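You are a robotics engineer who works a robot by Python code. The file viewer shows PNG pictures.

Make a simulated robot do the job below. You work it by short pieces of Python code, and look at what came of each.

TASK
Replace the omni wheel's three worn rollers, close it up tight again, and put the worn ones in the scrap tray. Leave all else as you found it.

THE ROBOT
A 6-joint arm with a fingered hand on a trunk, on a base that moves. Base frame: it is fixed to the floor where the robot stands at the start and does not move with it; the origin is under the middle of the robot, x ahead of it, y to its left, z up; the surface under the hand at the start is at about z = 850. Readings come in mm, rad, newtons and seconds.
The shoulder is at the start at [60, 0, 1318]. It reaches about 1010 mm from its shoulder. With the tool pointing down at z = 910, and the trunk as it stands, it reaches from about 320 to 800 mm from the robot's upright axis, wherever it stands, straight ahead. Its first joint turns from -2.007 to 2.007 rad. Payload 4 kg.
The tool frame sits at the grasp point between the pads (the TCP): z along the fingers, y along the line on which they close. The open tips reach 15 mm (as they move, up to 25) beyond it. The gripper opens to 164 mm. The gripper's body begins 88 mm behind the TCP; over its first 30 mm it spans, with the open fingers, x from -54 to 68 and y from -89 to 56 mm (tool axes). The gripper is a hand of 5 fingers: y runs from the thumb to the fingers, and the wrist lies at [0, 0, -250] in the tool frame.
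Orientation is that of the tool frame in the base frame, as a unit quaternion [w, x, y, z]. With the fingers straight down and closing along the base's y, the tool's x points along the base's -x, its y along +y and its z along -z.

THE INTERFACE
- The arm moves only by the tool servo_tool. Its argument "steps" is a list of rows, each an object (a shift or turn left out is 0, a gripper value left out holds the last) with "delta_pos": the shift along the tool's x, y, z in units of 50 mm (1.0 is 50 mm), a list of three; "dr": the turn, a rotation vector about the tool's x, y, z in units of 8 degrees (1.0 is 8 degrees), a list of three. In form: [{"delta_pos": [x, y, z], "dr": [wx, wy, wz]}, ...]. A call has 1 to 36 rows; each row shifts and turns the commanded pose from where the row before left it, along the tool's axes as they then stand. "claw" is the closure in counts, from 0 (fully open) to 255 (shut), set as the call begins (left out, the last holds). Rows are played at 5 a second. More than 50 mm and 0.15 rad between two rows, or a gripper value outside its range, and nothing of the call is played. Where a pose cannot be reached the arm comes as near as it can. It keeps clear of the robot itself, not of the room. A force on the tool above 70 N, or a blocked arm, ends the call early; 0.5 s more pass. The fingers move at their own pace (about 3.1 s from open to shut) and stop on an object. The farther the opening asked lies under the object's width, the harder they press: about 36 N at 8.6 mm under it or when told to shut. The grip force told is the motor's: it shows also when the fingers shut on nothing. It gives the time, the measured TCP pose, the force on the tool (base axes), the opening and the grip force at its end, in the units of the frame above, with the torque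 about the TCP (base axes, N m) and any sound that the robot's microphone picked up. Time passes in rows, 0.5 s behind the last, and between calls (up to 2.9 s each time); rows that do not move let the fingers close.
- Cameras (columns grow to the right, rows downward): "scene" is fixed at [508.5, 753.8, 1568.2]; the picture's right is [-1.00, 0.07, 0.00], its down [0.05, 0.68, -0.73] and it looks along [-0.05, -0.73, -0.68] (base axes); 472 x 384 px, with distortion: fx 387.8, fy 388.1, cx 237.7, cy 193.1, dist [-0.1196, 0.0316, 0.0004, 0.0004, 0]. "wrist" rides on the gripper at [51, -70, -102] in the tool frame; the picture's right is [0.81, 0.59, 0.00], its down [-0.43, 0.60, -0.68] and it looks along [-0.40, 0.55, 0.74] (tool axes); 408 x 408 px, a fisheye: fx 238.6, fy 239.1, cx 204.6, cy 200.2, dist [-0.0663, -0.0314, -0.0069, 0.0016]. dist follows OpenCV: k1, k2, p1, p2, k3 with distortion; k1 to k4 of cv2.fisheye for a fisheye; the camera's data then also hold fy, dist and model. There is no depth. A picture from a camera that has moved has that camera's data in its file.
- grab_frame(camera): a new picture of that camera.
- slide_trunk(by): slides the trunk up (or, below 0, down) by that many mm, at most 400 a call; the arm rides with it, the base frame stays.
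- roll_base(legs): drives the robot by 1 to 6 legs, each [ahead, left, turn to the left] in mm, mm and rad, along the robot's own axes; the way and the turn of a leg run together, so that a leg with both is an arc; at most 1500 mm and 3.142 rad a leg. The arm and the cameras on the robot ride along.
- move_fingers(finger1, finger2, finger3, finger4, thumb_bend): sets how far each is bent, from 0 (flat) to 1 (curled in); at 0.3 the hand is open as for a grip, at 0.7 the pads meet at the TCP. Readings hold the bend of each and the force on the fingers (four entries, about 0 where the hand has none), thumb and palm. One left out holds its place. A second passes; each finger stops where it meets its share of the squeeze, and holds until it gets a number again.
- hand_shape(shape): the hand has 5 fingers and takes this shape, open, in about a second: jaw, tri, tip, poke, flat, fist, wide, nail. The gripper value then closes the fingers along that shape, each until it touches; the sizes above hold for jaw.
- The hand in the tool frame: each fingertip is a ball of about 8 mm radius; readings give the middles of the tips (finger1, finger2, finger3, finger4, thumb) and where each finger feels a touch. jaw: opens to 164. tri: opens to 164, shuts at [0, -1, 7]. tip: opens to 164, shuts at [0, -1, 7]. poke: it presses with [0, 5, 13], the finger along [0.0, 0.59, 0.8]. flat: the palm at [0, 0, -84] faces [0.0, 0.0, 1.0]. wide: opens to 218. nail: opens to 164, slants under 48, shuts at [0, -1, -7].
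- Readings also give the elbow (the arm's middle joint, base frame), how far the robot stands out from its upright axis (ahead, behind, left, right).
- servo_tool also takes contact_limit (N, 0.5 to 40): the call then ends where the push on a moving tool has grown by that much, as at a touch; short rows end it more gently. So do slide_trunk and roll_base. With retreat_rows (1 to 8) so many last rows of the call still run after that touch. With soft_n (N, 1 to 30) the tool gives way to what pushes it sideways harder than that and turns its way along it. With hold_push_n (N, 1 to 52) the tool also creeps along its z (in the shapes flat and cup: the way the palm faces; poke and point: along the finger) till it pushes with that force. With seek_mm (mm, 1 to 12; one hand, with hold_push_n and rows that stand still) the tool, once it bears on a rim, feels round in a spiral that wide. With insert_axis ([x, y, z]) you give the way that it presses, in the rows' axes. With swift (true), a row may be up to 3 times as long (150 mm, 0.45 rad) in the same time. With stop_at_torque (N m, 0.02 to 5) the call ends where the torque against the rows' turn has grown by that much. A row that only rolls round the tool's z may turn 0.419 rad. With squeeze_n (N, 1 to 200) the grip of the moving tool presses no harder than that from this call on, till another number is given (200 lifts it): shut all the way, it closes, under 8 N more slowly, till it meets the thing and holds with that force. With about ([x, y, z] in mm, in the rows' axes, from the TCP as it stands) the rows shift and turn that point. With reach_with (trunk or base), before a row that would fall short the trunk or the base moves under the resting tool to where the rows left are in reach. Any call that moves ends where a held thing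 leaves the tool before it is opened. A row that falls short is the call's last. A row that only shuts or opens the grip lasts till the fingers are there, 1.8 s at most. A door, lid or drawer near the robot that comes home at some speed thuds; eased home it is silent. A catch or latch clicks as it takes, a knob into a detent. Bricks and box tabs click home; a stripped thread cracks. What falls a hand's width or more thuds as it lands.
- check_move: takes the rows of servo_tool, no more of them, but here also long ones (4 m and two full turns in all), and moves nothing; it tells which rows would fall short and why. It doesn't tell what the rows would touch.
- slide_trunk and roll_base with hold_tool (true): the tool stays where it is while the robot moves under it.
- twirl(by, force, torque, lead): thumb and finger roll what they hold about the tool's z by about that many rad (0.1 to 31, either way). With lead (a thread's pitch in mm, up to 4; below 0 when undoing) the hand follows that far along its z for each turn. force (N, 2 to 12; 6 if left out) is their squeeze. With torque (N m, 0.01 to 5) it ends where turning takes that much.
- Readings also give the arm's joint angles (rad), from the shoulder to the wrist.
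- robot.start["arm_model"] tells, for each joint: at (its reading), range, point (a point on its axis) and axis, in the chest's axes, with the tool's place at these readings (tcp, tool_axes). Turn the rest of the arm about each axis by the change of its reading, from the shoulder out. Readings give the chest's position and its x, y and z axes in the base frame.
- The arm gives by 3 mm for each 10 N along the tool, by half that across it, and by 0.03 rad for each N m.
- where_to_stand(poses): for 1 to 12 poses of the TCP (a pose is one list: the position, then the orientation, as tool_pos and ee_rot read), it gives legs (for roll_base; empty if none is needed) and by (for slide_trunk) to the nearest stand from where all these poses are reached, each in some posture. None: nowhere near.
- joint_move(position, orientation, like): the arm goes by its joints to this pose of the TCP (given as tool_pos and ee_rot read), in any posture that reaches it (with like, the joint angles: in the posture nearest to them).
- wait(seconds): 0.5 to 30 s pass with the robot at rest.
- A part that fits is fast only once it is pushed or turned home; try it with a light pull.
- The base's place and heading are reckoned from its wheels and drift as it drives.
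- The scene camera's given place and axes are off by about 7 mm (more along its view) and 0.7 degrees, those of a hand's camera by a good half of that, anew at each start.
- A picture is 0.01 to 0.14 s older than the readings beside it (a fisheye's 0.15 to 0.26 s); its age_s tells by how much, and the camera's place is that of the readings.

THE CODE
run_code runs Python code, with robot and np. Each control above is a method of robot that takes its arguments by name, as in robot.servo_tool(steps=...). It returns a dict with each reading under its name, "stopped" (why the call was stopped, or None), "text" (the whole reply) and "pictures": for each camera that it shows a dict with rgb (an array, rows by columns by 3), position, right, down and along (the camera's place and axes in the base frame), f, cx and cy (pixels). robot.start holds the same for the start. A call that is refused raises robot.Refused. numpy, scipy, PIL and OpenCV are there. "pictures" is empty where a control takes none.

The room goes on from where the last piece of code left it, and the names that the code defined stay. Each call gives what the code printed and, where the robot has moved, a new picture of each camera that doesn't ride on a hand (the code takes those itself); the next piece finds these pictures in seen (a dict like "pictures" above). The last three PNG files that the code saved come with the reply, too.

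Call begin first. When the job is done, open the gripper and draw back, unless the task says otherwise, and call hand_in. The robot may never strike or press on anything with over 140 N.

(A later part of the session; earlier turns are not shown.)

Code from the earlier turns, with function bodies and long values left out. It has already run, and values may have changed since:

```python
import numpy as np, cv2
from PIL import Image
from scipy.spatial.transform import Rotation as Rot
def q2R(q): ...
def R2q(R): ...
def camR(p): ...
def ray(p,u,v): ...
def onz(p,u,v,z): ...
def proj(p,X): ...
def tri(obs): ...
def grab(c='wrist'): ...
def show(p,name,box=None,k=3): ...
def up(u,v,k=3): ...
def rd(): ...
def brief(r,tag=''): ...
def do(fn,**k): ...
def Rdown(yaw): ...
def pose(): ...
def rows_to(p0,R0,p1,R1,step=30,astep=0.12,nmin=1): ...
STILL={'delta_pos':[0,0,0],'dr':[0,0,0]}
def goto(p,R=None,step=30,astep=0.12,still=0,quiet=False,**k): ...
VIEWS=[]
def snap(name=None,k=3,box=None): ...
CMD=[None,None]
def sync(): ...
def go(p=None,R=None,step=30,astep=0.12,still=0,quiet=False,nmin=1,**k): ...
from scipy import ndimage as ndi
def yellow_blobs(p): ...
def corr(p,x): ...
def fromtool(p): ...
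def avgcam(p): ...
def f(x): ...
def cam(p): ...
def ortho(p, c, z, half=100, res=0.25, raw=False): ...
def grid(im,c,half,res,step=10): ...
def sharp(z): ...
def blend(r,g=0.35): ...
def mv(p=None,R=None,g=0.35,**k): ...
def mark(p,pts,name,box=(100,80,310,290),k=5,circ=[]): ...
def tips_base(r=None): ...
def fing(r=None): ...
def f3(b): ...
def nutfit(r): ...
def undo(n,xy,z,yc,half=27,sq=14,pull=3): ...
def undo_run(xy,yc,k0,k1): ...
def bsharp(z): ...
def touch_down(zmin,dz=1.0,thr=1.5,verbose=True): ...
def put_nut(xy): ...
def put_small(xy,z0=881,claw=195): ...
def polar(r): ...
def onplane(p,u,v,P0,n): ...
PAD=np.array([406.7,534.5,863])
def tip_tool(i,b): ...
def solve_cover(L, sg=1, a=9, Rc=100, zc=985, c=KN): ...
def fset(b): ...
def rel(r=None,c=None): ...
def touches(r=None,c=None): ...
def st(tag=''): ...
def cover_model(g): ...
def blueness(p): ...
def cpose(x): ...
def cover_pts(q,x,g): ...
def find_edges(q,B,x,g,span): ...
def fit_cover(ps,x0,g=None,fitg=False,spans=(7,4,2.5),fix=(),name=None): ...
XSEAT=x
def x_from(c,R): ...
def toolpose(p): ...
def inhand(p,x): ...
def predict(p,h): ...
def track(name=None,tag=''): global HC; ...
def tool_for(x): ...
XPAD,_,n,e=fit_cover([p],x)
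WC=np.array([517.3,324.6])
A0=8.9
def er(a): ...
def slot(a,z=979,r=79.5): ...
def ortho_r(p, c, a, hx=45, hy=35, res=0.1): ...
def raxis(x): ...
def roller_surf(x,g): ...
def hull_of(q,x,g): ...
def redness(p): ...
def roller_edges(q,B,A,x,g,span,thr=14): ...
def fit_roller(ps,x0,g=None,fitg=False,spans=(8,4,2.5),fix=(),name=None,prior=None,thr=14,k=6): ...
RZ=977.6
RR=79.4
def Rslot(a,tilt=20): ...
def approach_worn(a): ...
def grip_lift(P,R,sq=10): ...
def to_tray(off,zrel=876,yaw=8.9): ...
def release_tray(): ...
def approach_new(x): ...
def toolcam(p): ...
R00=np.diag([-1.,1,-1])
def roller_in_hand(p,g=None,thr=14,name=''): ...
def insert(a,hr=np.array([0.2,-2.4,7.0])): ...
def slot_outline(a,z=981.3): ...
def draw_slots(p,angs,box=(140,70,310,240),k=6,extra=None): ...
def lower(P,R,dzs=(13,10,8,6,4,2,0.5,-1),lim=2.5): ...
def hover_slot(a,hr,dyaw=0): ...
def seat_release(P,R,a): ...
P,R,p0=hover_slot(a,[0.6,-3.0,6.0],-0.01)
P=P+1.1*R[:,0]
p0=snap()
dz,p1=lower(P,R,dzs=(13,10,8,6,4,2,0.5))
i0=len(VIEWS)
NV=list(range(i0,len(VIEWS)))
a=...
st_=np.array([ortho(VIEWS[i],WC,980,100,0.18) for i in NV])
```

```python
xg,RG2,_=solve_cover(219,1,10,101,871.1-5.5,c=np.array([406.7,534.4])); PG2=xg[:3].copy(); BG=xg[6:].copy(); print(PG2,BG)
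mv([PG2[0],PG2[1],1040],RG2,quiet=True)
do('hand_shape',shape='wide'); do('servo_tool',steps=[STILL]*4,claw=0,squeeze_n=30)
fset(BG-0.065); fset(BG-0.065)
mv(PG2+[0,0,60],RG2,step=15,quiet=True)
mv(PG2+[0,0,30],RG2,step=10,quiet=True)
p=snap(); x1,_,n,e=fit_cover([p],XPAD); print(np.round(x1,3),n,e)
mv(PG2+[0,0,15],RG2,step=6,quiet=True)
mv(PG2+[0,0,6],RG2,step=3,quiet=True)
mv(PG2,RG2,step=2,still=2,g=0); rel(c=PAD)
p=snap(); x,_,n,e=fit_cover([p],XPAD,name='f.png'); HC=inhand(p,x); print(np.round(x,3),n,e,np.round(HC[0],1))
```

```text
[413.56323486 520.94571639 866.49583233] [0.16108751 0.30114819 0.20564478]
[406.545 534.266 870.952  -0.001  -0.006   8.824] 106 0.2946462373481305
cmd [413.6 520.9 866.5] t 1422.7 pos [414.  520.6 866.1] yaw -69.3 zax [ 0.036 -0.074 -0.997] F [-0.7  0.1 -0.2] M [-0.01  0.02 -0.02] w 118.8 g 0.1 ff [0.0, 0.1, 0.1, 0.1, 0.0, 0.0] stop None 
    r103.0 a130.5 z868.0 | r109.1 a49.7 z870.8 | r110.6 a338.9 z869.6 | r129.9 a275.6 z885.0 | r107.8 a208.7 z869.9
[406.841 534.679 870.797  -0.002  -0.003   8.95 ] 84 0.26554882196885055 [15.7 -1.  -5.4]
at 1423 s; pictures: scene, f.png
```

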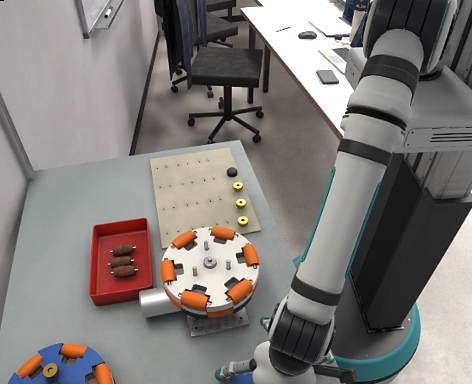

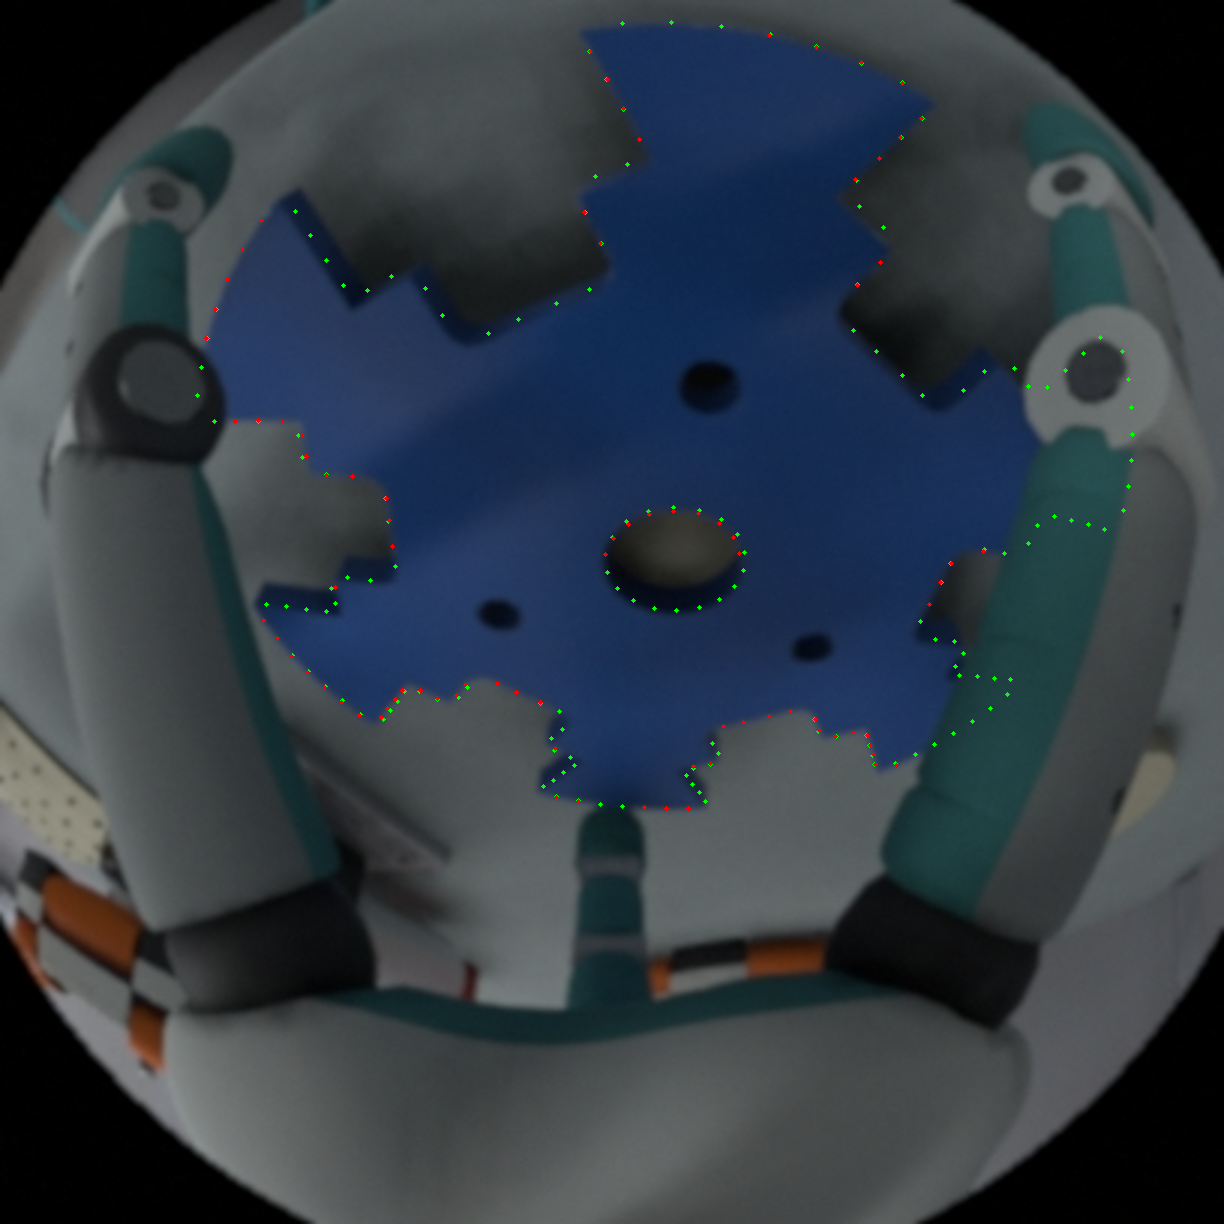

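```python
PG2=PG2+[0,0,1.5]; go(PG2,RG2,still=1,quiet=True)
for d in [np.array([-0.02,-0.02,-0.02]),np.array([0.03,0.01,0.02]),np.array([0.07,0.035,0.045]),np.array([0.13,0.06,0.07])]:
    r=fset(BG+d); do('wait',seconds=0.7); x=track('f.png',str(d)); rel(c=x); touches(c=x)
    if rd()['finger forces'][4]>12 or np.hypot(x[3],x[4])>0.05: break
```

```text
[-0.02 -0.02 -0.02] cover [406.866 534.48  870.648  -0.004  -0.005   8.949] 80 0.25 in hand [15.6 -0.9 -4.6] [-0.077  0.007 -0.997] F [-0.35, 0.01, 0.07] ff [0.0, 0.0, 0.0, 0.1, 0.0, 0.0]
    r102.5 a130.9 z869.8 | r102.0 a48.6 z867.7 | r105.3 a337.4 z868.9 | r130.8 a275.5 z886.8 | r105.0 a209.8 z869.1
    no touch
[0.03 0.01 0.02] cover [404.887 532.522 871.361  -0.004  -0.005   9.113] 78 0.30 in hand [15.3 -2.3 -3.7] [-0.078  0.003 -0.997] F [-1.09, -0.6, 3.24] ff [0.0, 3.9, 1.0, 0.1, 6.2, 0.0]
    r102.9 a130.2 z871.4 | r99.8 a49.4 z866.4 | r101.4 a338.6 z868.6 | r129.6 a275.8 z888.7 | r97.7 a209.9 z867.2
    touch f1 r91.7 a49.7 z873.1 | f2 r93.0 a339.0 z872.6 | f4 r91.2 a209.8 z873.2
[0.07  0.035 0.045] cover [402.684 530.86  870.621  -0.001  -0.007   7.696] 76 0.35 in hand [13.8 -5.2 -3.1] [-0.076  0.008 -0.997] F [-0.09, -1.09, 3.2] ff [0.0, 5.3, 6.0, 0.0, 9.5, 0.0]
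    r105.0 a128.4 z870.9 | r100.2 a48.0 z865.4 | r97.0 a340.3 z867.8 | r126.2 a276.5 z887.1 | r97.5 a208.4 z867.7
    touch f1 r91.7 a48.9 z871.7 | f2 r91.3 a339.7 z869.8 | f4 r89.9 a208.2 z871.1
[0.13 0.06 0.07] cover [403.17  530.462 872.522  -0.001  -0.016   7.904] 76 0.42 in hand [14.  -4.3 -2.3] [-0.069 -0.011 -0.998] F [-1.33, -1.31, 6.13] ff [0.1, 8.7, 10.3, 0.1, 19.1, 0.0]
    r103.7 a129.0 z875.4 | r98.9 a48.2 z868.5 | r97.3 a339.5 z871.3 | r127.8 a276.7 z890.9 | r97.6 a209.0 z870.3
    touch f1 r91.6 a48.2 z876.0 | f2 r92.1 a339.0 z873.7 | f4 r90.9 a209.0 z874.4
at 1433 s; pictures: scene, f.png
```

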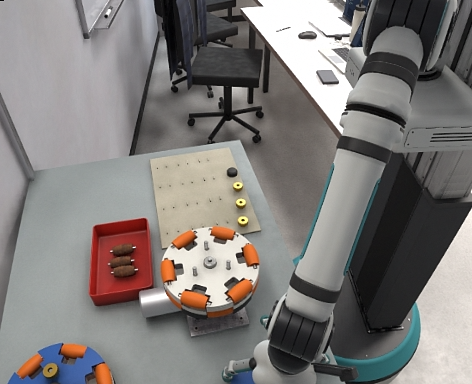

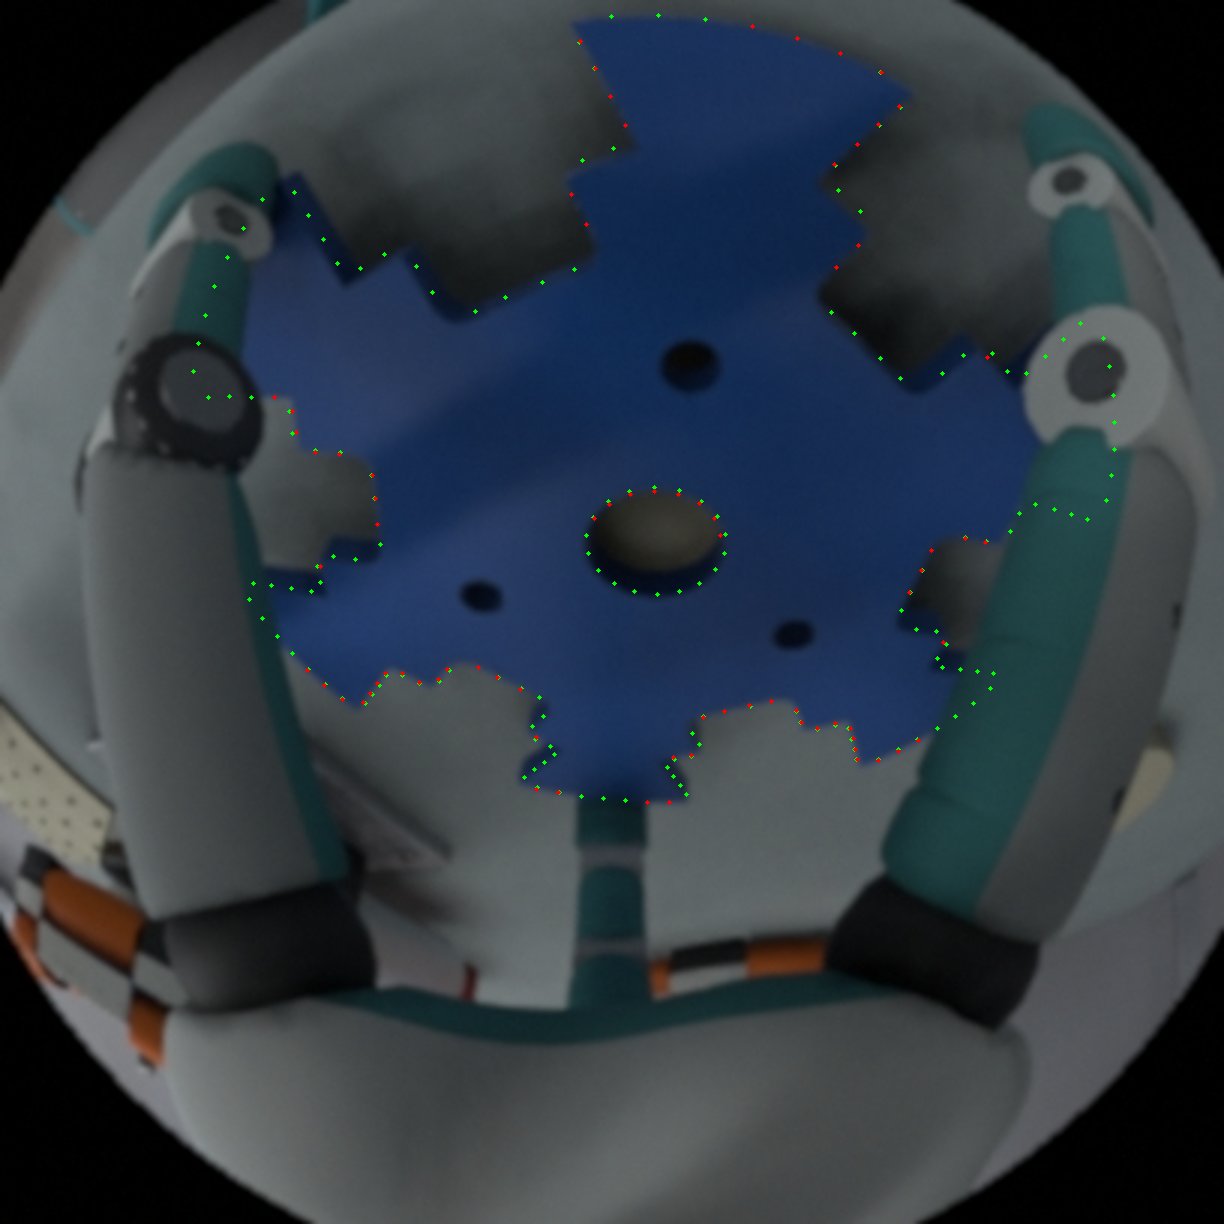

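```python
for dz in [3,6,9,13]:
    r=go(PG2+[0,0,dz],RG2,still=1,quiet=True); x=track('f.png',dz); touches(c=x)
    if r['stopped'] or np.hypot(x[3],x[4])>0.08: break
for i in range(2):
    do('wait',seconds=4); x=track('f.png','wait'); rel(c=x); touches(c=x)
```

```text
3 cover [403.762 531.2   871.481  -0.01   -0.029   7.83 ] 76 0.40 in hand [14.  -3.9 -1.7] [-0.06  -0.016 -0.998] F [-0.08, -0.53, 1.9] ff [0.0, 9.0, 10.3, 0.0, 17.9, 0.0]
    touch f1 r91.9 a48.6 z873.1 | f2 r92.6 a339.8 z871.2 | f4 r90.2 a208.8 z870.4
6 cover [405.409 531.539 873.638  -0.02   -0.035   7.722] 77 0.41 in hand [14.  -3.6 -1.1] [-0.049 -0.019 -0.999] F [-0.12, -0.16, -1.39] ff [0.0, 9.2, 10.2, 0.0, 17.5, 0.0]
    touch f1 r91.5 a48.3 z874.5 | f2 r90.9 a339.1 z875.4 | f4 r92.3 a208.2 z872.9
9 cover [404.987 530.431 877.741  -0.022  -0.036   7.701] 76 0.37 in hand [14.  -3.6 -1. ] [-0.049 -0.019 -0.999] F [0.05, -0.2, -1.35] ff [0.1, 9.2, 10.3, 0.0, 17.4, 0.0]
    touch f1 r91.0 a47.9 z878.0 | f2 r92.5 a338.6 z878.5 | f4 r91.3 a209.1 z876.3
13 cover [404.187 531.523 880.893  -0.021  -0.035   7.685] 77 0.43 in hand [14.  -3.6 -1. ] [-0.048 -0.02  -0.999] F [-0.15, -0.25, -1.58] ff [0.0, 9.3, 10.1, 0.0, 17.3, 0.0]
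    touch f1 r92.8 a47.7 z882.6 | f2 r93.1 a339.5 z883.5 | f4 r90.6 a209.1 z881.4
wait cover [404.187 531.533 880.941  -0.02   -0.035   7.754] 76 0.34 in hand [14.  -3.6 -1.1] [-0.05  -0.019 -0.999] F [0.12, -0.12, -1.57] ff [0.0, 9.3, 10.2, 0.0, 17.4, 0.0]
    r103.8 a128.9 z883.7 | r98.9 a48.2 z877.4 | r98.2 a340.6 z882.2 | r127.6 a276.6 z900.6 | r96.8 a209.5 z878.4
    touch f1 r92.9 a47.7 z882.2 | f2 r92.6 a339.4 z883.3 | f4 r89.7 a209.3 z880.9
wait cover [404.168 531.557 880.89   -0.022  -0.038   7.625] 76 0.37 in hand [14.  -3.6 -1. ] [-0.049 -0.02  -0.999] F [0.49, -0.03, -1.21] ff [0.0, 9.2, 10.2, 0.0, 17.4, 0.0]
    r103.8 a128.7 z883.3 | r98.9 a48.0 z877.4 | r98.2 a340.3 z882.5 | r127.6 a276.3 z900.9 | r96.9 a209.3 z878.2
    touch f1 r92.0 a47.9 z882.1 | f2 r92.4 a339.2 z883.0 | f4 r91.0 a208.6 z880.8
at 1446 s; pictures: scene, f.png
```

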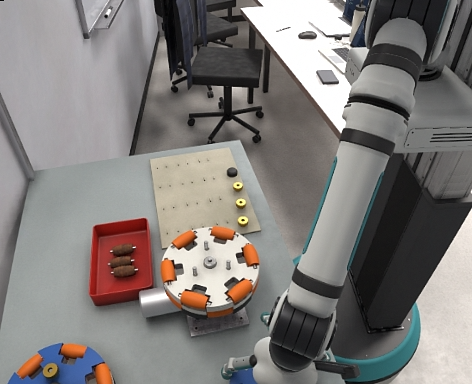

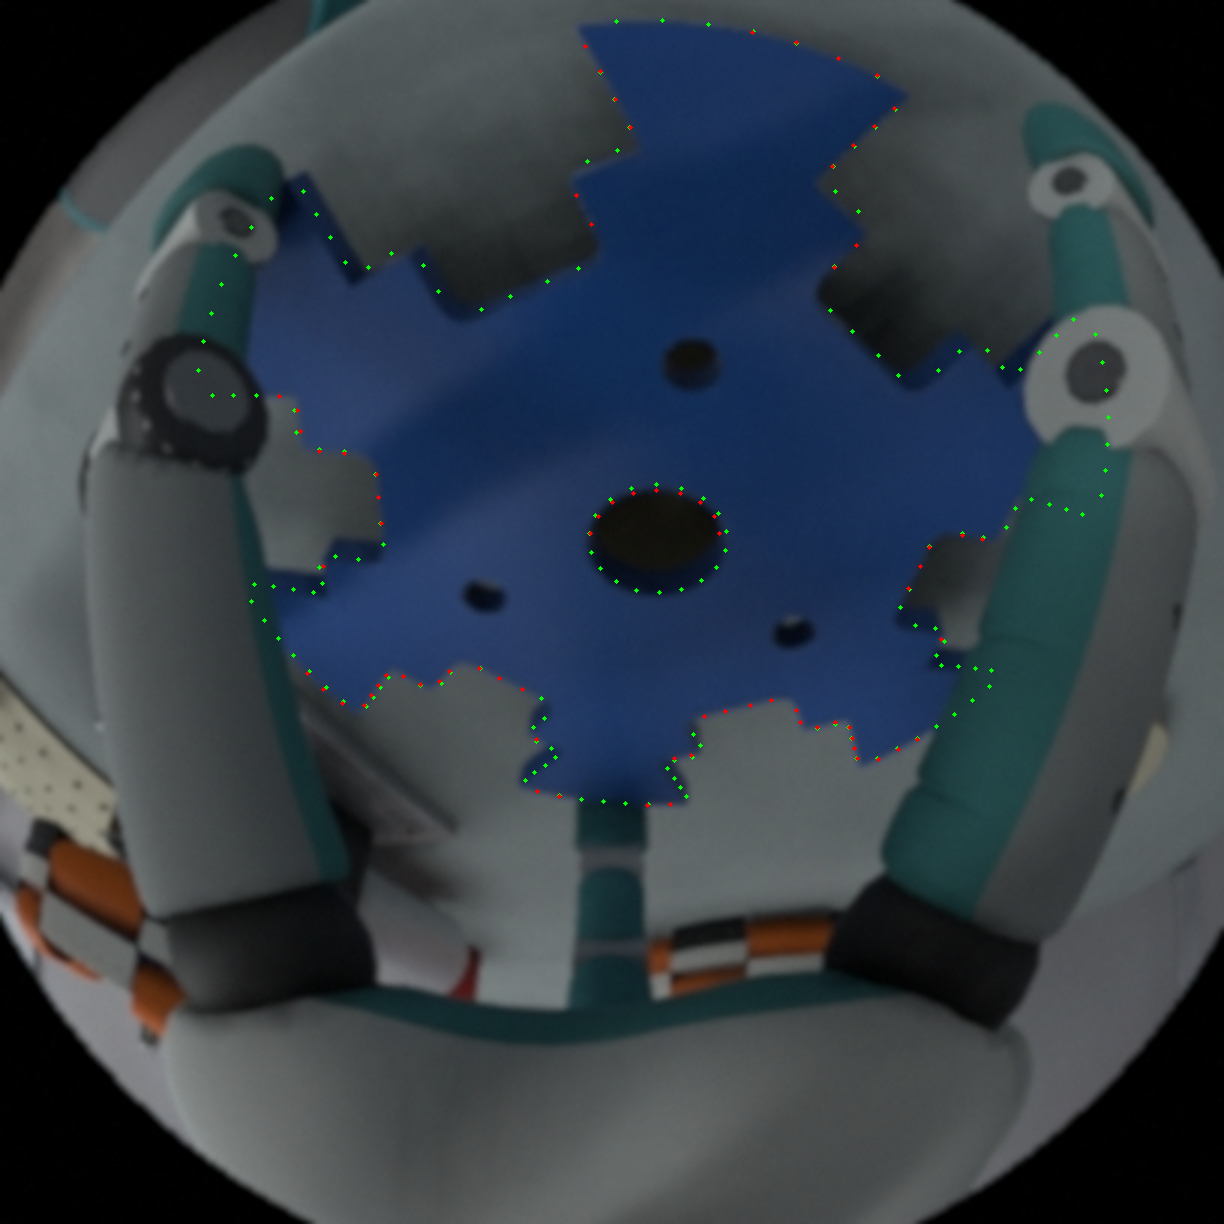

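```python
P,R=tool_for([405,531,900,0,0,8.9]); mv(P,R,step=4,quiet=True); x=track(None,'up')
P,R=tool_for([405,531,1035,0,0,8.9]); mv(P,R,step=8,quiet=True); x=track(None,'up')
P,R=tool_for([517.3,324.8,1035,0,0,8.9]); mv(P,R,step=8,quiet=True); x=track(None,'over')
for z in (1022,1016,1013):
    P,R=tool_for([517.3,324.8,z,0,0,8.9]); mv(P,R,step=3,quiet=True,g=0.25); x=track('f.png',z)
show(VIEWS[-1],'w.png',(140,100,290,230),7)
```

```text
up cover [404.08  529.847 899.62   -0.001  -0.008   8.895] 76 0.42 in hand [14.  -3.5 -0.7] [-0.045 -0.022 -0.999] F [-0.17, 0.28, -1.56] ff [0.0, 9.2, 10.3, 0.0, 17.4, 0.1]
up cover [ 404.386  531.346 1035.394   -0.      -0.01     8.802] 75 0.35 in hand [14.  -3.6 -0.3] [-0.04  -0.03  -0.999] F [-0.08, 0.23, -1.94] ff [0.1, 9.1, 10.1, 0.0, 17.0, 0.0]
over cover [ 518.817  322.895 1034.957   -0.003    0.007    9.354] 82 0.38 in hand [14.  -3.4 -0.2] [-0.04  -0.025 -0.999] F [0.12, -0.16, -1.49] ff [0.1, 9.0, 10.1, 0.0, 17.0, 0.1]
1022 cover [ 517.757  325.581 1021.386    0.       0.012    9.421] 79 0.39 in hand [14.  -3.5 -0.7] [-0.047 -0.023 -0.999] F [0.02, 0.12, -1.59] ff [0.1, 9.0, 10.1, 0.0, 16.9, 0.1]
1016 cover [ 517.353  325.111 1016.679    0.001    0.004    9.012] 79 0.33 in hand [14.  -3.4 -0.7] [-0.049 -0.023 -0.999] F [-0.16, -0.14, -1.43] ff [0.0, 8.9, 10.0, 0.1, 16.9, 0.0]
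1013 cover [ 517.283  323.76  1012.438   -0.001    0.006    8.883] 82 0.35 in hand [14.  -3.5 -0.7] [-0.048 -0.021 -0.999] F [-0.12, 0.06, -1.28] ff [0.0, 9.0, 10.1, 0.0, 16.9, 0.1]
at 1464 s; pictures: scene, f.png, w.png
```

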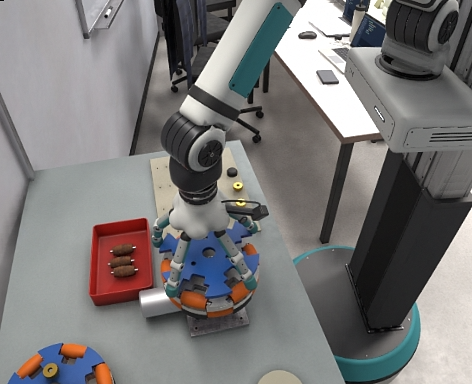

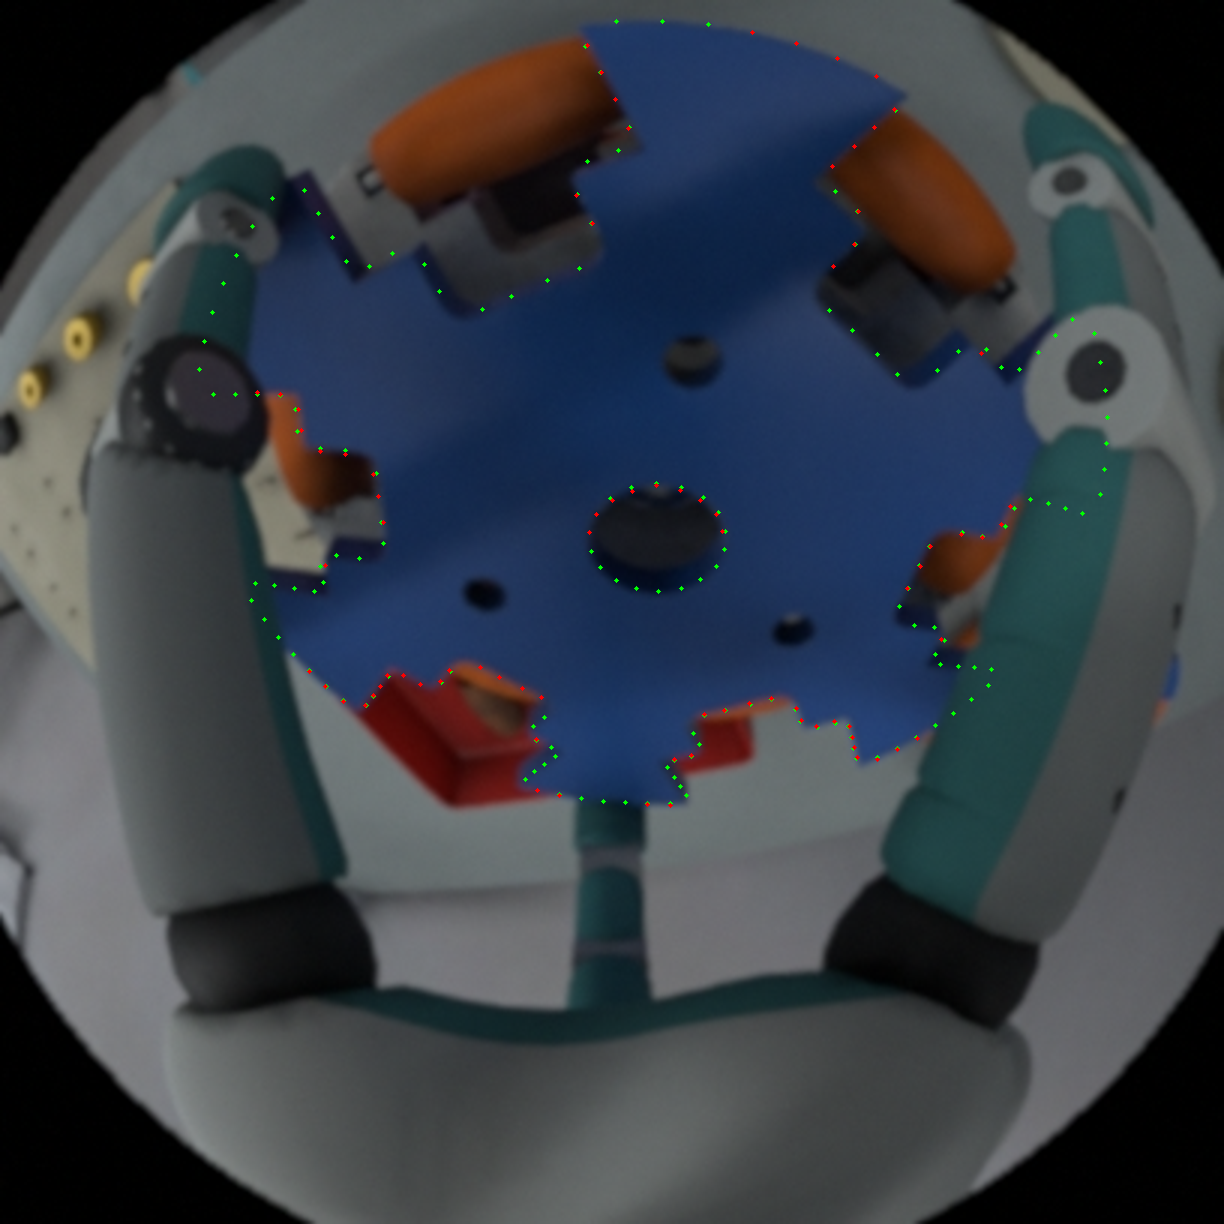

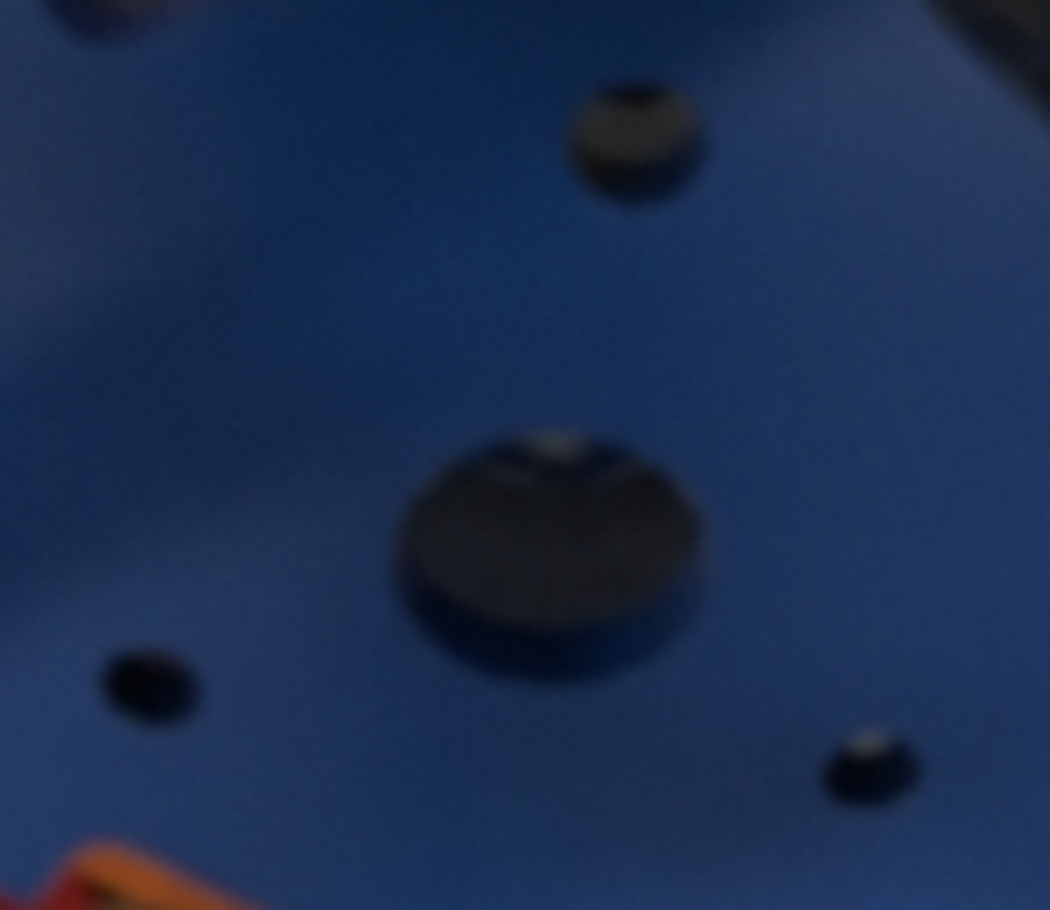

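```python
PB,RB=tool_for([517.3,324.9,0,0,0,8.9])
def cov_down(zs,lim=0.5):
    for z in zs:
        r=go(PB+[0,0,z],RB,still=2,quiet=True); F=np.array(r['mean force']); print(z,np.round(np.array(r['tool_pos'])-PB,1),F,r['moment'],r['finger forces'],r['stopped'] or '',r.get('sound',''))
        if r['stopped'] or F[2]>lim or np.hypot(F[0],F[1])>4: break
    return track('f.png',z)
x=cov_down([1011,1009.5,1008,1006.5,1005,1003.5,1002])
show(VIEWS[-1],'w.png',(140,100,290,230),7)
```

```text
1011 [   0.4   -0.  1010.4] [ 0.19  0.02 -1.73] [0.01, 0.01, 0.01] [0.1, 9.0, 10.1, 0.0, 16.9, 0.0]  
1009.5 [   1.3    0.8 1008.7] [-0.05 -0.14 -1.54] [-0.02, -0.03, -0.04] [0.0, 9.0, 10.1, 0.0, 16.9, 0.0]  
1008 [   1.4   -0.4 1007. ] [-0.19 -0.47 -1.07] [0.01, 0.02, -0.03] [0.0, 9.0, 10.1, 0.0, 16.9, 0.1]  
1006.5 [   1.4    0.4 1005.7] [-0.82  0.17 -1.25] [-0.01, -0.03, 0.01] [0.0, 8.9, 9.8, 0.0, 17.0, 0.1]  
1005 [   0.7    0.8 1003.2] [-0.18  0.01 -1.22] [0.01, -0.01, 0.03] [0.0, 8.9, 10.2, 0.0, 16.8, 0.0]  
1003.5 [   0.9    1.  1002.5] [ 0.15 -0.17 -1.65] [0.0, 0.0, 0.0] [0.1, 8.9, 10.2, 0.0, 16.7, 0.0]  
1002 [   0.9   -0.1 1000.8] [-0.64  0.38 -1.45] [-0.03, 0.01, 0.04] [0.0, 8.8, 10.0, 0.0, 16.8, 0.1]  
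1002 cover [ 517.485  324.993 1001.428   -0.005   -0.004    8.875] 81 0.43 in hand [14.1 -3.5 -0.8] [-0.047 -0.021 -0.999] F [0.09, 0.31, -1.76] ff [0.1, 8.9, 10.1, 0.0, 16.8, 0.0]
at 1469 s; pictures: scene, f.png, w.png
```

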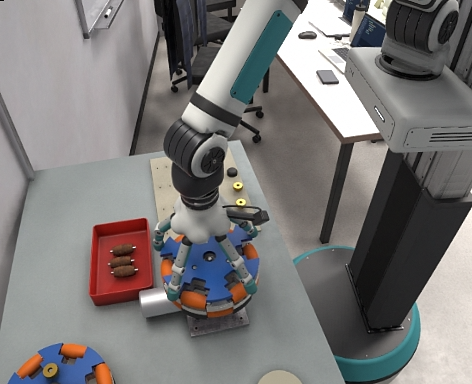

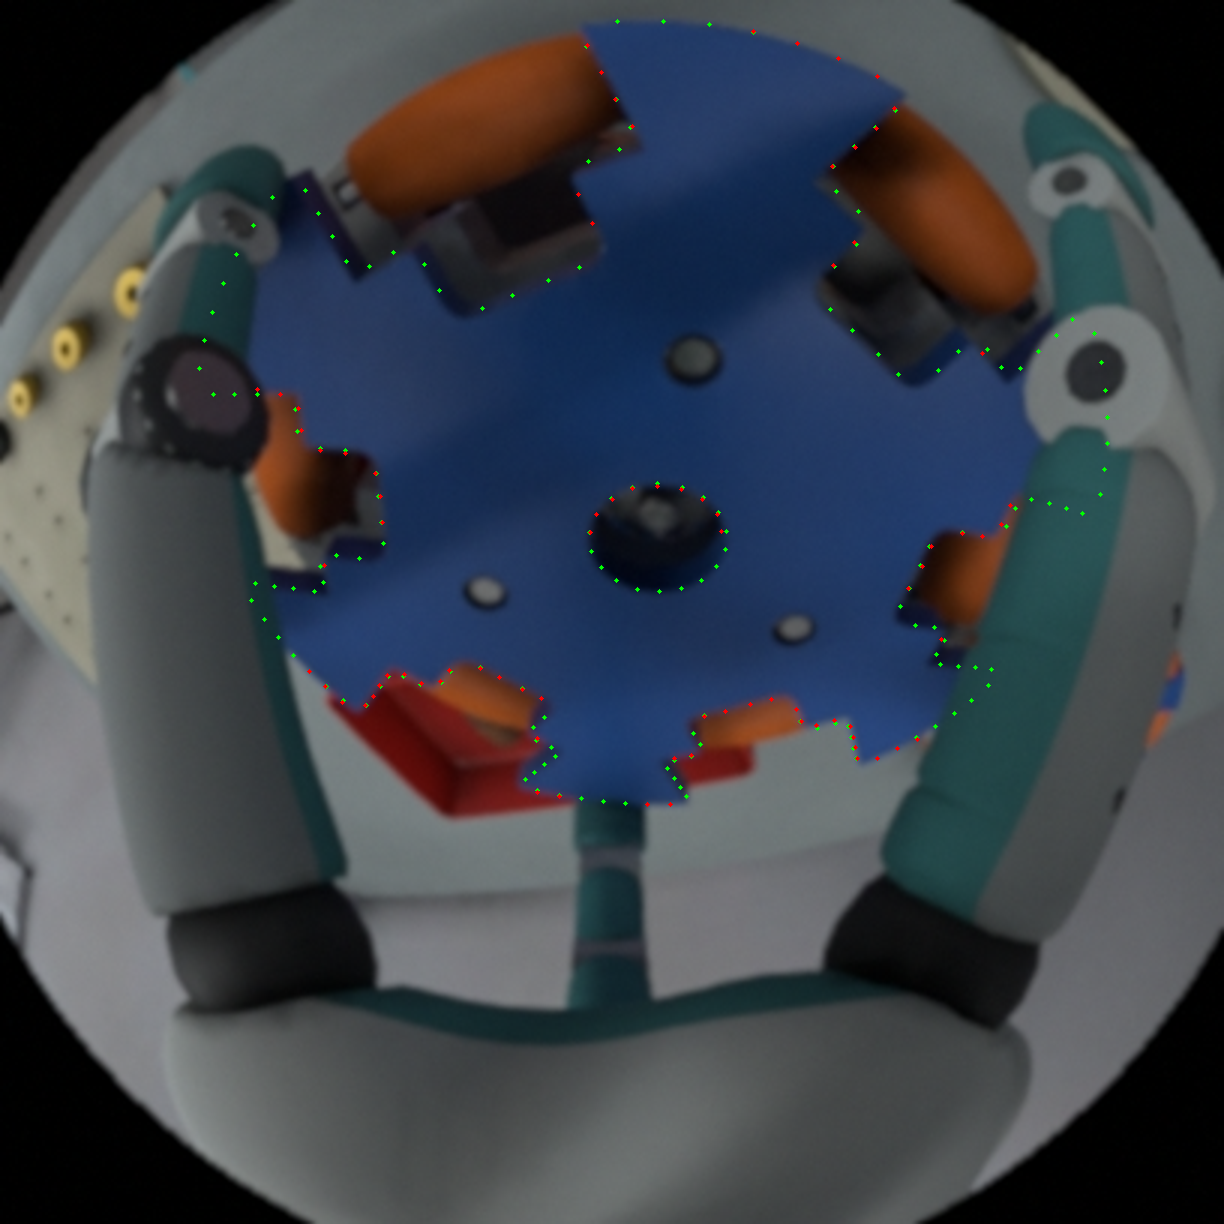

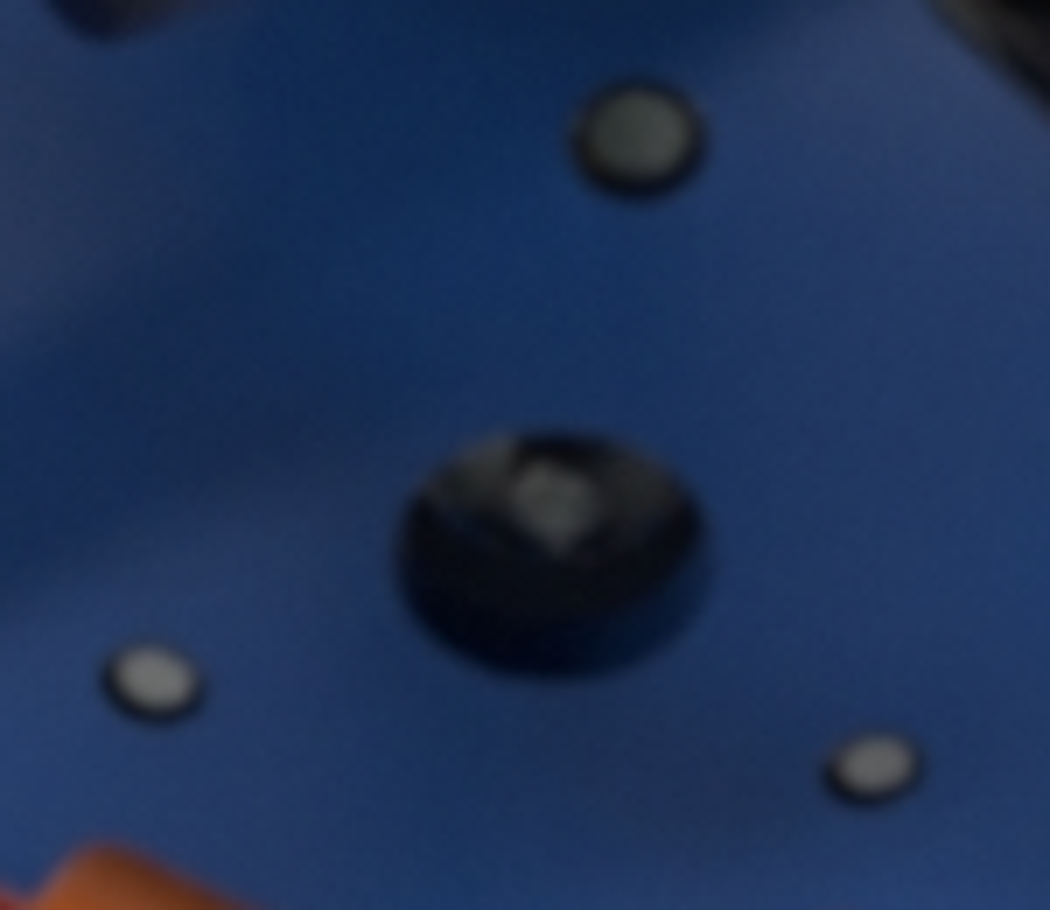

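```python
x=cov_down([1000,998,996,994.5,993,991.5,990.2,989,988,987],lim=1.5); touches(); rel()
show(grab('scene'),'s.png',(130,170,300,330),6)
```

```text
1000 [ -0.1   0.6 999.8] [ 0.23  0.36 -1.11] [-0.04, -0.02, 0.04] [0.0, 8.9, 10.2, 0.0, 16.8, 0.1]  
998 [  0.6   0.8 996.9] [-0.07 -0.12 -1.23] [-0.01, -0.03, 0.01] [0.0, 8.9, 10.1, 0.0, 16.7, 0.1]  
996 [  0.1  -1.1 996.3] [-0.78  0.86 -1.42] [-0.02, 0.02, 0.05] [0.1, 8.9, 9.8, 0.1, 16.7, 0.0]  
994.5 [  1.4  -0.1 994.9] [-0.9   1.5  -1.11] [-0.01, -0.01, 0.04] [0.0, 8.7, 9.9, 0.0, 16.8, 0.1]  
993 [  1.3   1.1 992.7] [-0.6   0.49 -1.42] [0.02, 0.0, 0.01] [0.1, 8.8, 10.1, 0.0, 16.6, 0.0]  
991.5 [  0.1  -1.1 992.1] [-0.35  1.47 -1.46] [0.03, -0.03, 0.02] [0.0, 9.0, 9.8, 0.0, 16.6, 0.1]  
990.2 [  1.8  -0.3 990.5] [-0.66  0.27 -0.93] [-0.04, 0.01, 0.03] [0.0, 8.8, 10.0, 0.1, 16.7, 0.1]  
989 [  0.3  -0.2 988.4] [-1.28  0.97 -1.37] [-0.03, 0.02, 0.03] [0.1, 8.7, 9.5, 0.1, 16.7, 0.0]  
988 [  0.9  -0.1 987.5] [-0.73  0.68 -0.71] [0.01, -0.02, 0.04] [0.0, 8.8, 9.8, 0.0, 16.6, 0.0]  
987 [  0.3  -0.7 988. ] [-0.03 -0.72  0.84] [0.12, -0.03, 0.02] [0.0, 9.0, 10.0, 0.1, 17.1, 0.0]  
987 cover [517.038 324.468 987.758   0.004  -0.005   8.827] 84 0.35 in hand [14.2 -3.8 -0.7] [-0.049 -0.026 -0.998] F [-0.4, -0.45, 1.49] ff [0.1, 9.2, 10.1, 0.0, 17.1, 0.0]
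    touch f1 r92.1 a48.7 z988.5 | f2 r93.2 a339.6 z985.8 | f4 r91.2 a210.3 z988.6
    r103.3 a130.4 z995.0 | r99.1 a49.0 z983.5 | r98.2 a339.8 z984.8 | r128.7 a277.8 z1003.7 | r96.7 a210.5 z985.9
at 1477 s; pictures: scene, f.png, s.png
```

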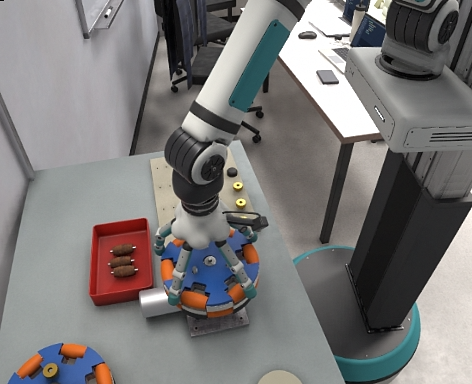

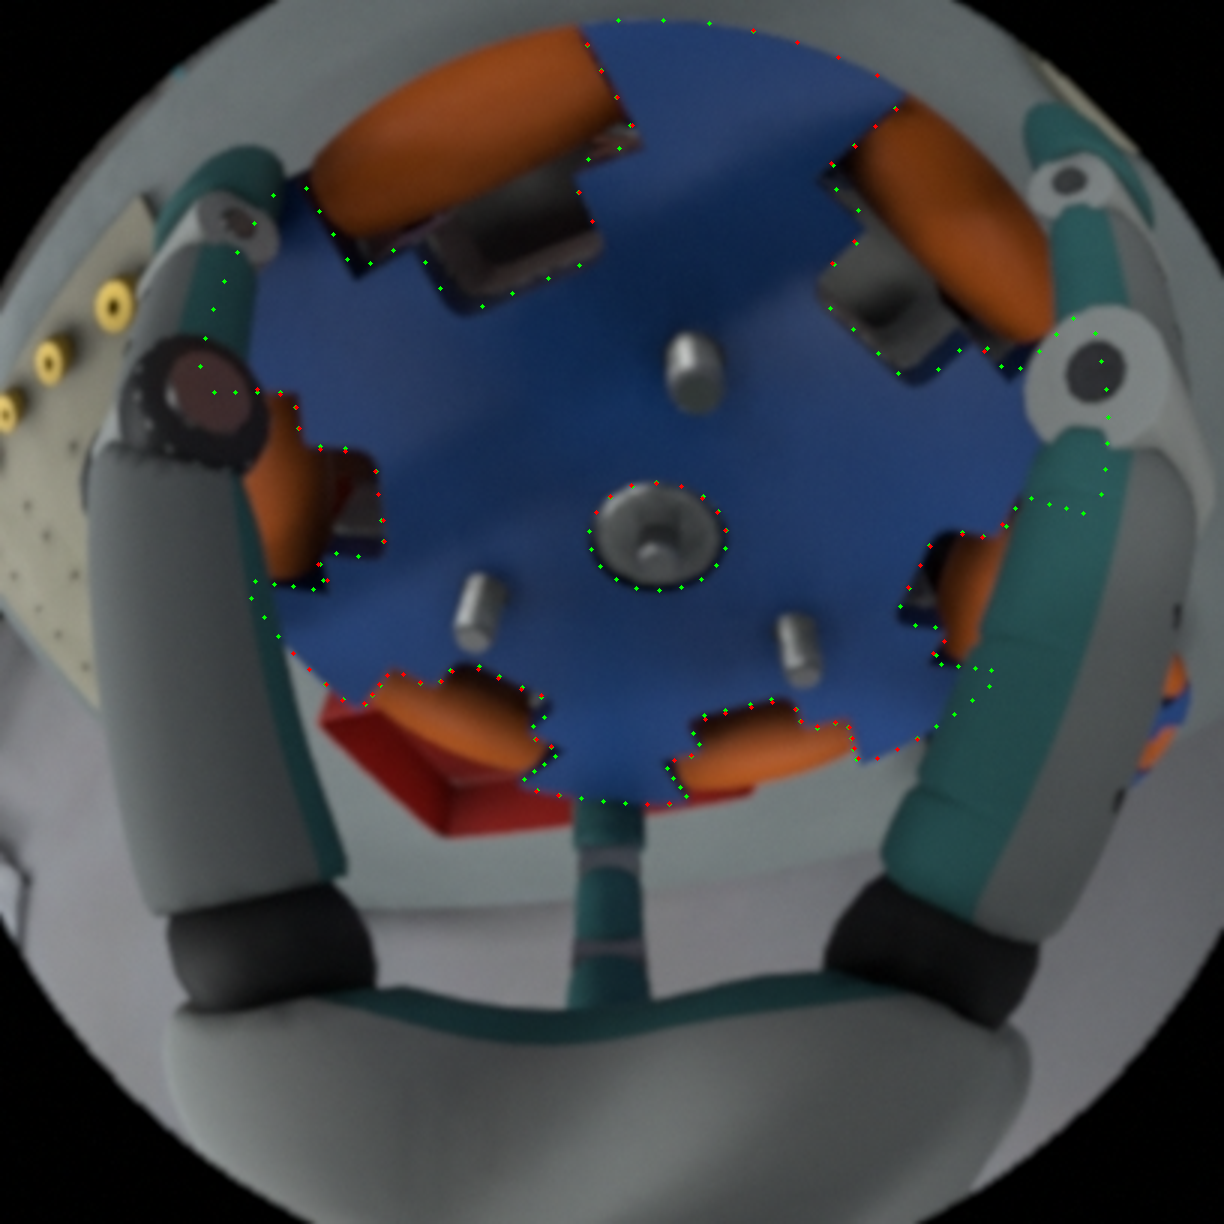

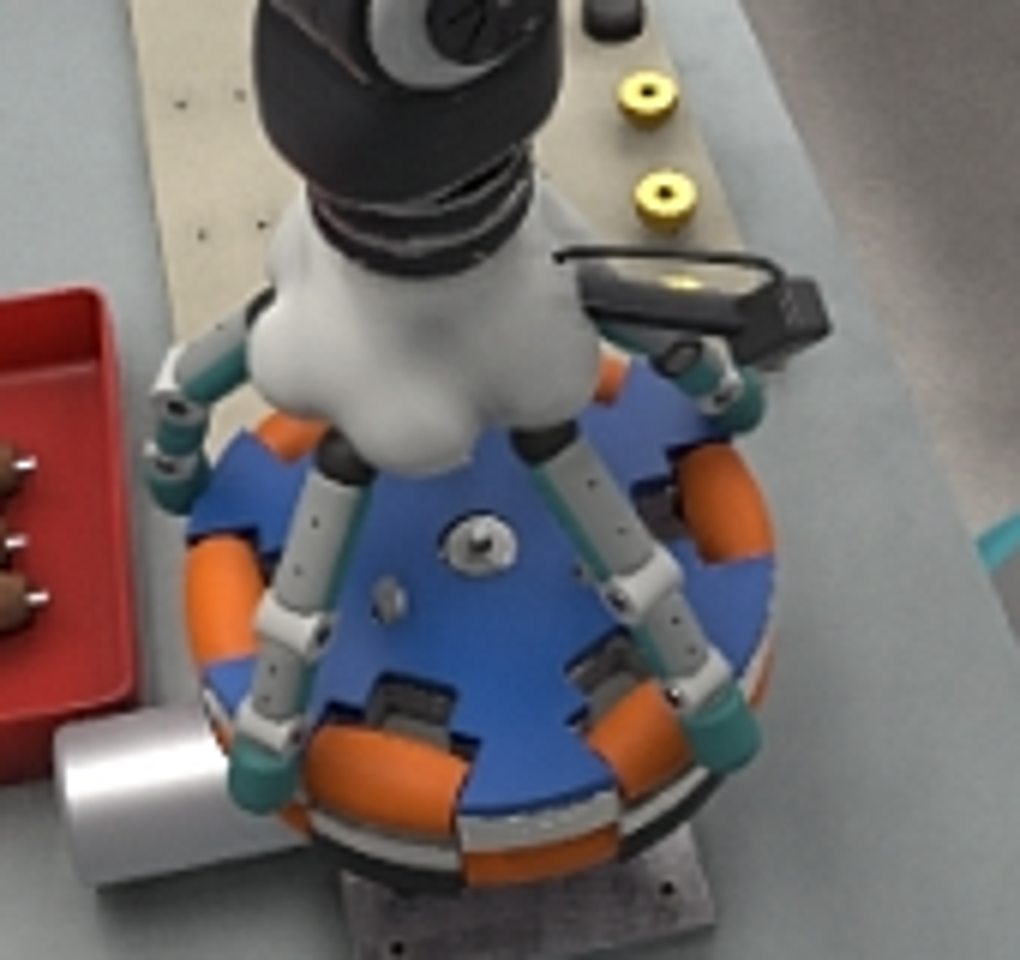

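```python
r=fset(BG-0.07); brief(r); r=fset(BG-0.07); brief(r); rel()
mv(CMD[0]+[0,0,45],None,step=6)
p=snap(); x,_,n,e=fit_cover([p],XSEAT); print('cover',np.round(x,3),n,e)
mv([500,280,1060],-70,quiet=True)
p=snap(); x,_,n,e=fit_cover([p],XSEAT); print('cover',np.round(x,3),n,e)
do('hand_shape',shape='tip')
def hole_center(p,c0,rad=4.2):
    # dark bore in the nut's top face, found in a top-down picture at the face's height
    res=0.1; im=ortho(p,c0,c0[2],16,res).astype(float); Y=im[...,0]+im[...,1]-2*im[...,2]
    n=im.shape[0]; a=(np.arange(n)+.5)*res-16; U,V=np.meshgrid(a,a); best=None
    G=cv2.GaussianBlur(Y,(0,0),2); t=np.linspace(0,2*np.pi,48,endpoint=False)
    def sc(d):
        f=lambda r:ndi.map_coordinates(G,[(d[1]+r*np.sin(t)+16)/res-.5,(d[0]+r*np.cos(t)+16)/res-.5],order=1,mode='nearest')
        return np.mean(f(rad+0.9)-f(rad-0.9))
    cand=[(sc((u,v)),u,v) for u in np.arange(-5,5.01,0.5) for v in np.arange(-5,5.01,0.5)]; _,u0,v0=max(cand)
    cand=[(sc((u,v)),u,v) for u in u0+np.arange(-.5,.51,0.1) for v in v0+np.arange(-.5,.51,0.1)]; s,u,v=max(cand)
    vis=np.clip(im*1.6,0,255).astype(np.uint8); cc=(int((u+16)/res),int((v+16)/res)); cv2.circle(vis,cc,int(rad/res),(0,255,0),1); cv2.circle(vis,cc,130,(0,255,0),1)
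    return np.array([c0[0]-v,c0[1]-u,c0[2]]),s,vis
def pick_nut(xy):
    mv([xy[0],xy[1],1060],-90,step=20,quiet=True,claw=197,squeeze_n=12)
    mv([xy[0],xy[1],915],-90,step=20,quiet=True)
    mv([xy[0],xy[1],895],-90,step=8,quiet=True); c1,s1,v1=hole_center(snap(),[xy[0],xy[1],869.4])
    mv([xy[0],xy[1],887],-90,step=4,quiet=True); c2,s2,v2=hole_center(snap(),[xy[0],xy[1],869.4])
    c=(c1+c2)/2; print('nut seen',np.round(c1,1),np.round(c2,1),s1,s2)
    if np.linalg.norm(c[:2]-xy)>3.5: Image.fromarray(np.hstack([v1,v2])).save('f.png'); return None
    c[:2]=(2*c[:2]+np.array(xy))/3
    r=mv([c[0],c[1],879],-90,step=4,quiet=True,g=0.2)
    r=mv([c[0],c[1],873.5],-90,step=3,still=2,g=0)
    r=do('servo_tool',steps=[STILL]*6,claw=238,squeeze_n=12); brief(r); fing()
    go([c[0],c[1],900],-90,step=6,quiet=True)
    p=snap(); h,s3,v3=hole_center(toolcam(p),[0,0,-3.9]); h=R00@h; print('bore in hand',np.round(h,2),s3)
    Image.fromarray(np.hstack([v1,v2,v3])).save('f.png'); mark(p,[],'w.png',k=4)
    return h
hn=pick_nut([434,120])
```

```text
t 1477.6 pos [526.4 312.9 987.2] yaw -68.0 zax [-0.001 -0.055 -0.998] F [ 0.2 -0.4  0.1] M [ 0.   -0.02  0.  ] w 121.0 g 0.0 ff [0.0, 0.1, 0.1, 0.0, 0.0, 0.0] stop None 
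 t 1478.5 pos [526.4 312.9 987.2] yaw -68.0 zax [-0.001 -0.055 -0.998] F [-0.5  0.2  0.1] M [-0.01  0.02 -0.01] w 119.7 g 0.0 ff [0.0, 0.1, 0.0, 0.0, 0.0, 0.0] stop None 
    r103.4 a130.2 z993.7 | r113.0 a51.2 z990.8 | r111.1 a341.0 z986.4 | r128.4 a278.0 z1003.7 | r107.5 a209.5 z996.2
cmd [ 525.8  313.2 1031.9] t 1480.4 pos [ 526.7  312.7 1031.2] yaw -68.0 zax [ 0.002 -0.054 -0.999] F [ 0.  -0.1 -0.6] M [ 0.04  0.   -0.01] w 119.7 g 0.1 ff [0.1, 0.0, 0.1, 0.0, 0.1, 0.0] stop None 
cover [517.218 324.467 987.893   0.003  -0.004   8.788] 120 0.23377125686714492
cover [517.906 324.315 988.435   0.004  -0.007   8.737] 98 0.22204988849610693
nut seen [431.2 121.5 869.4] [431.6 122.8 869.4] 1.1079381267430106 0.9677390282633248
cmd [432.3 121.4 873.5] t 1492.3 pos [432.  122.1 874.8] yaw -89.8 zax [-0.001 -0.001 -1.   ] F [-0.5 -0.1 -1.6] M [0.01 0.   0.02] w 37.1 g 0.1 ff [0.0, 0.1, 0.0, 0.0, 0.0, 0.0] stop None 
 t 1494.7 pos [432.  122.  874.8] yaw -89.8 zax [-0.001 -0.001 -1.   ] F [-0.4  0.2  0.2] M [-0.01 -0.04  0.01] w 10.7 g 0.0 ff [0.0, 0.1, 0.0, 0.0, 0.0, 0.0] stop None 
   bend [0.0, 0.67, 0.67, 0.0, 0.67] tips [[112.3, -35.9, -11.4], [8.2, 11.2, 6.5], [-8.8, 11.4, 6.5], [-113.5, -36.5, -11.2], [-0.2, -13.5, 7.4]] touch None
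bore in hand [-4.6  2.5  3.9] 9.73440047206792
at 1497 s; pictures: scene, f.png, w.png
```

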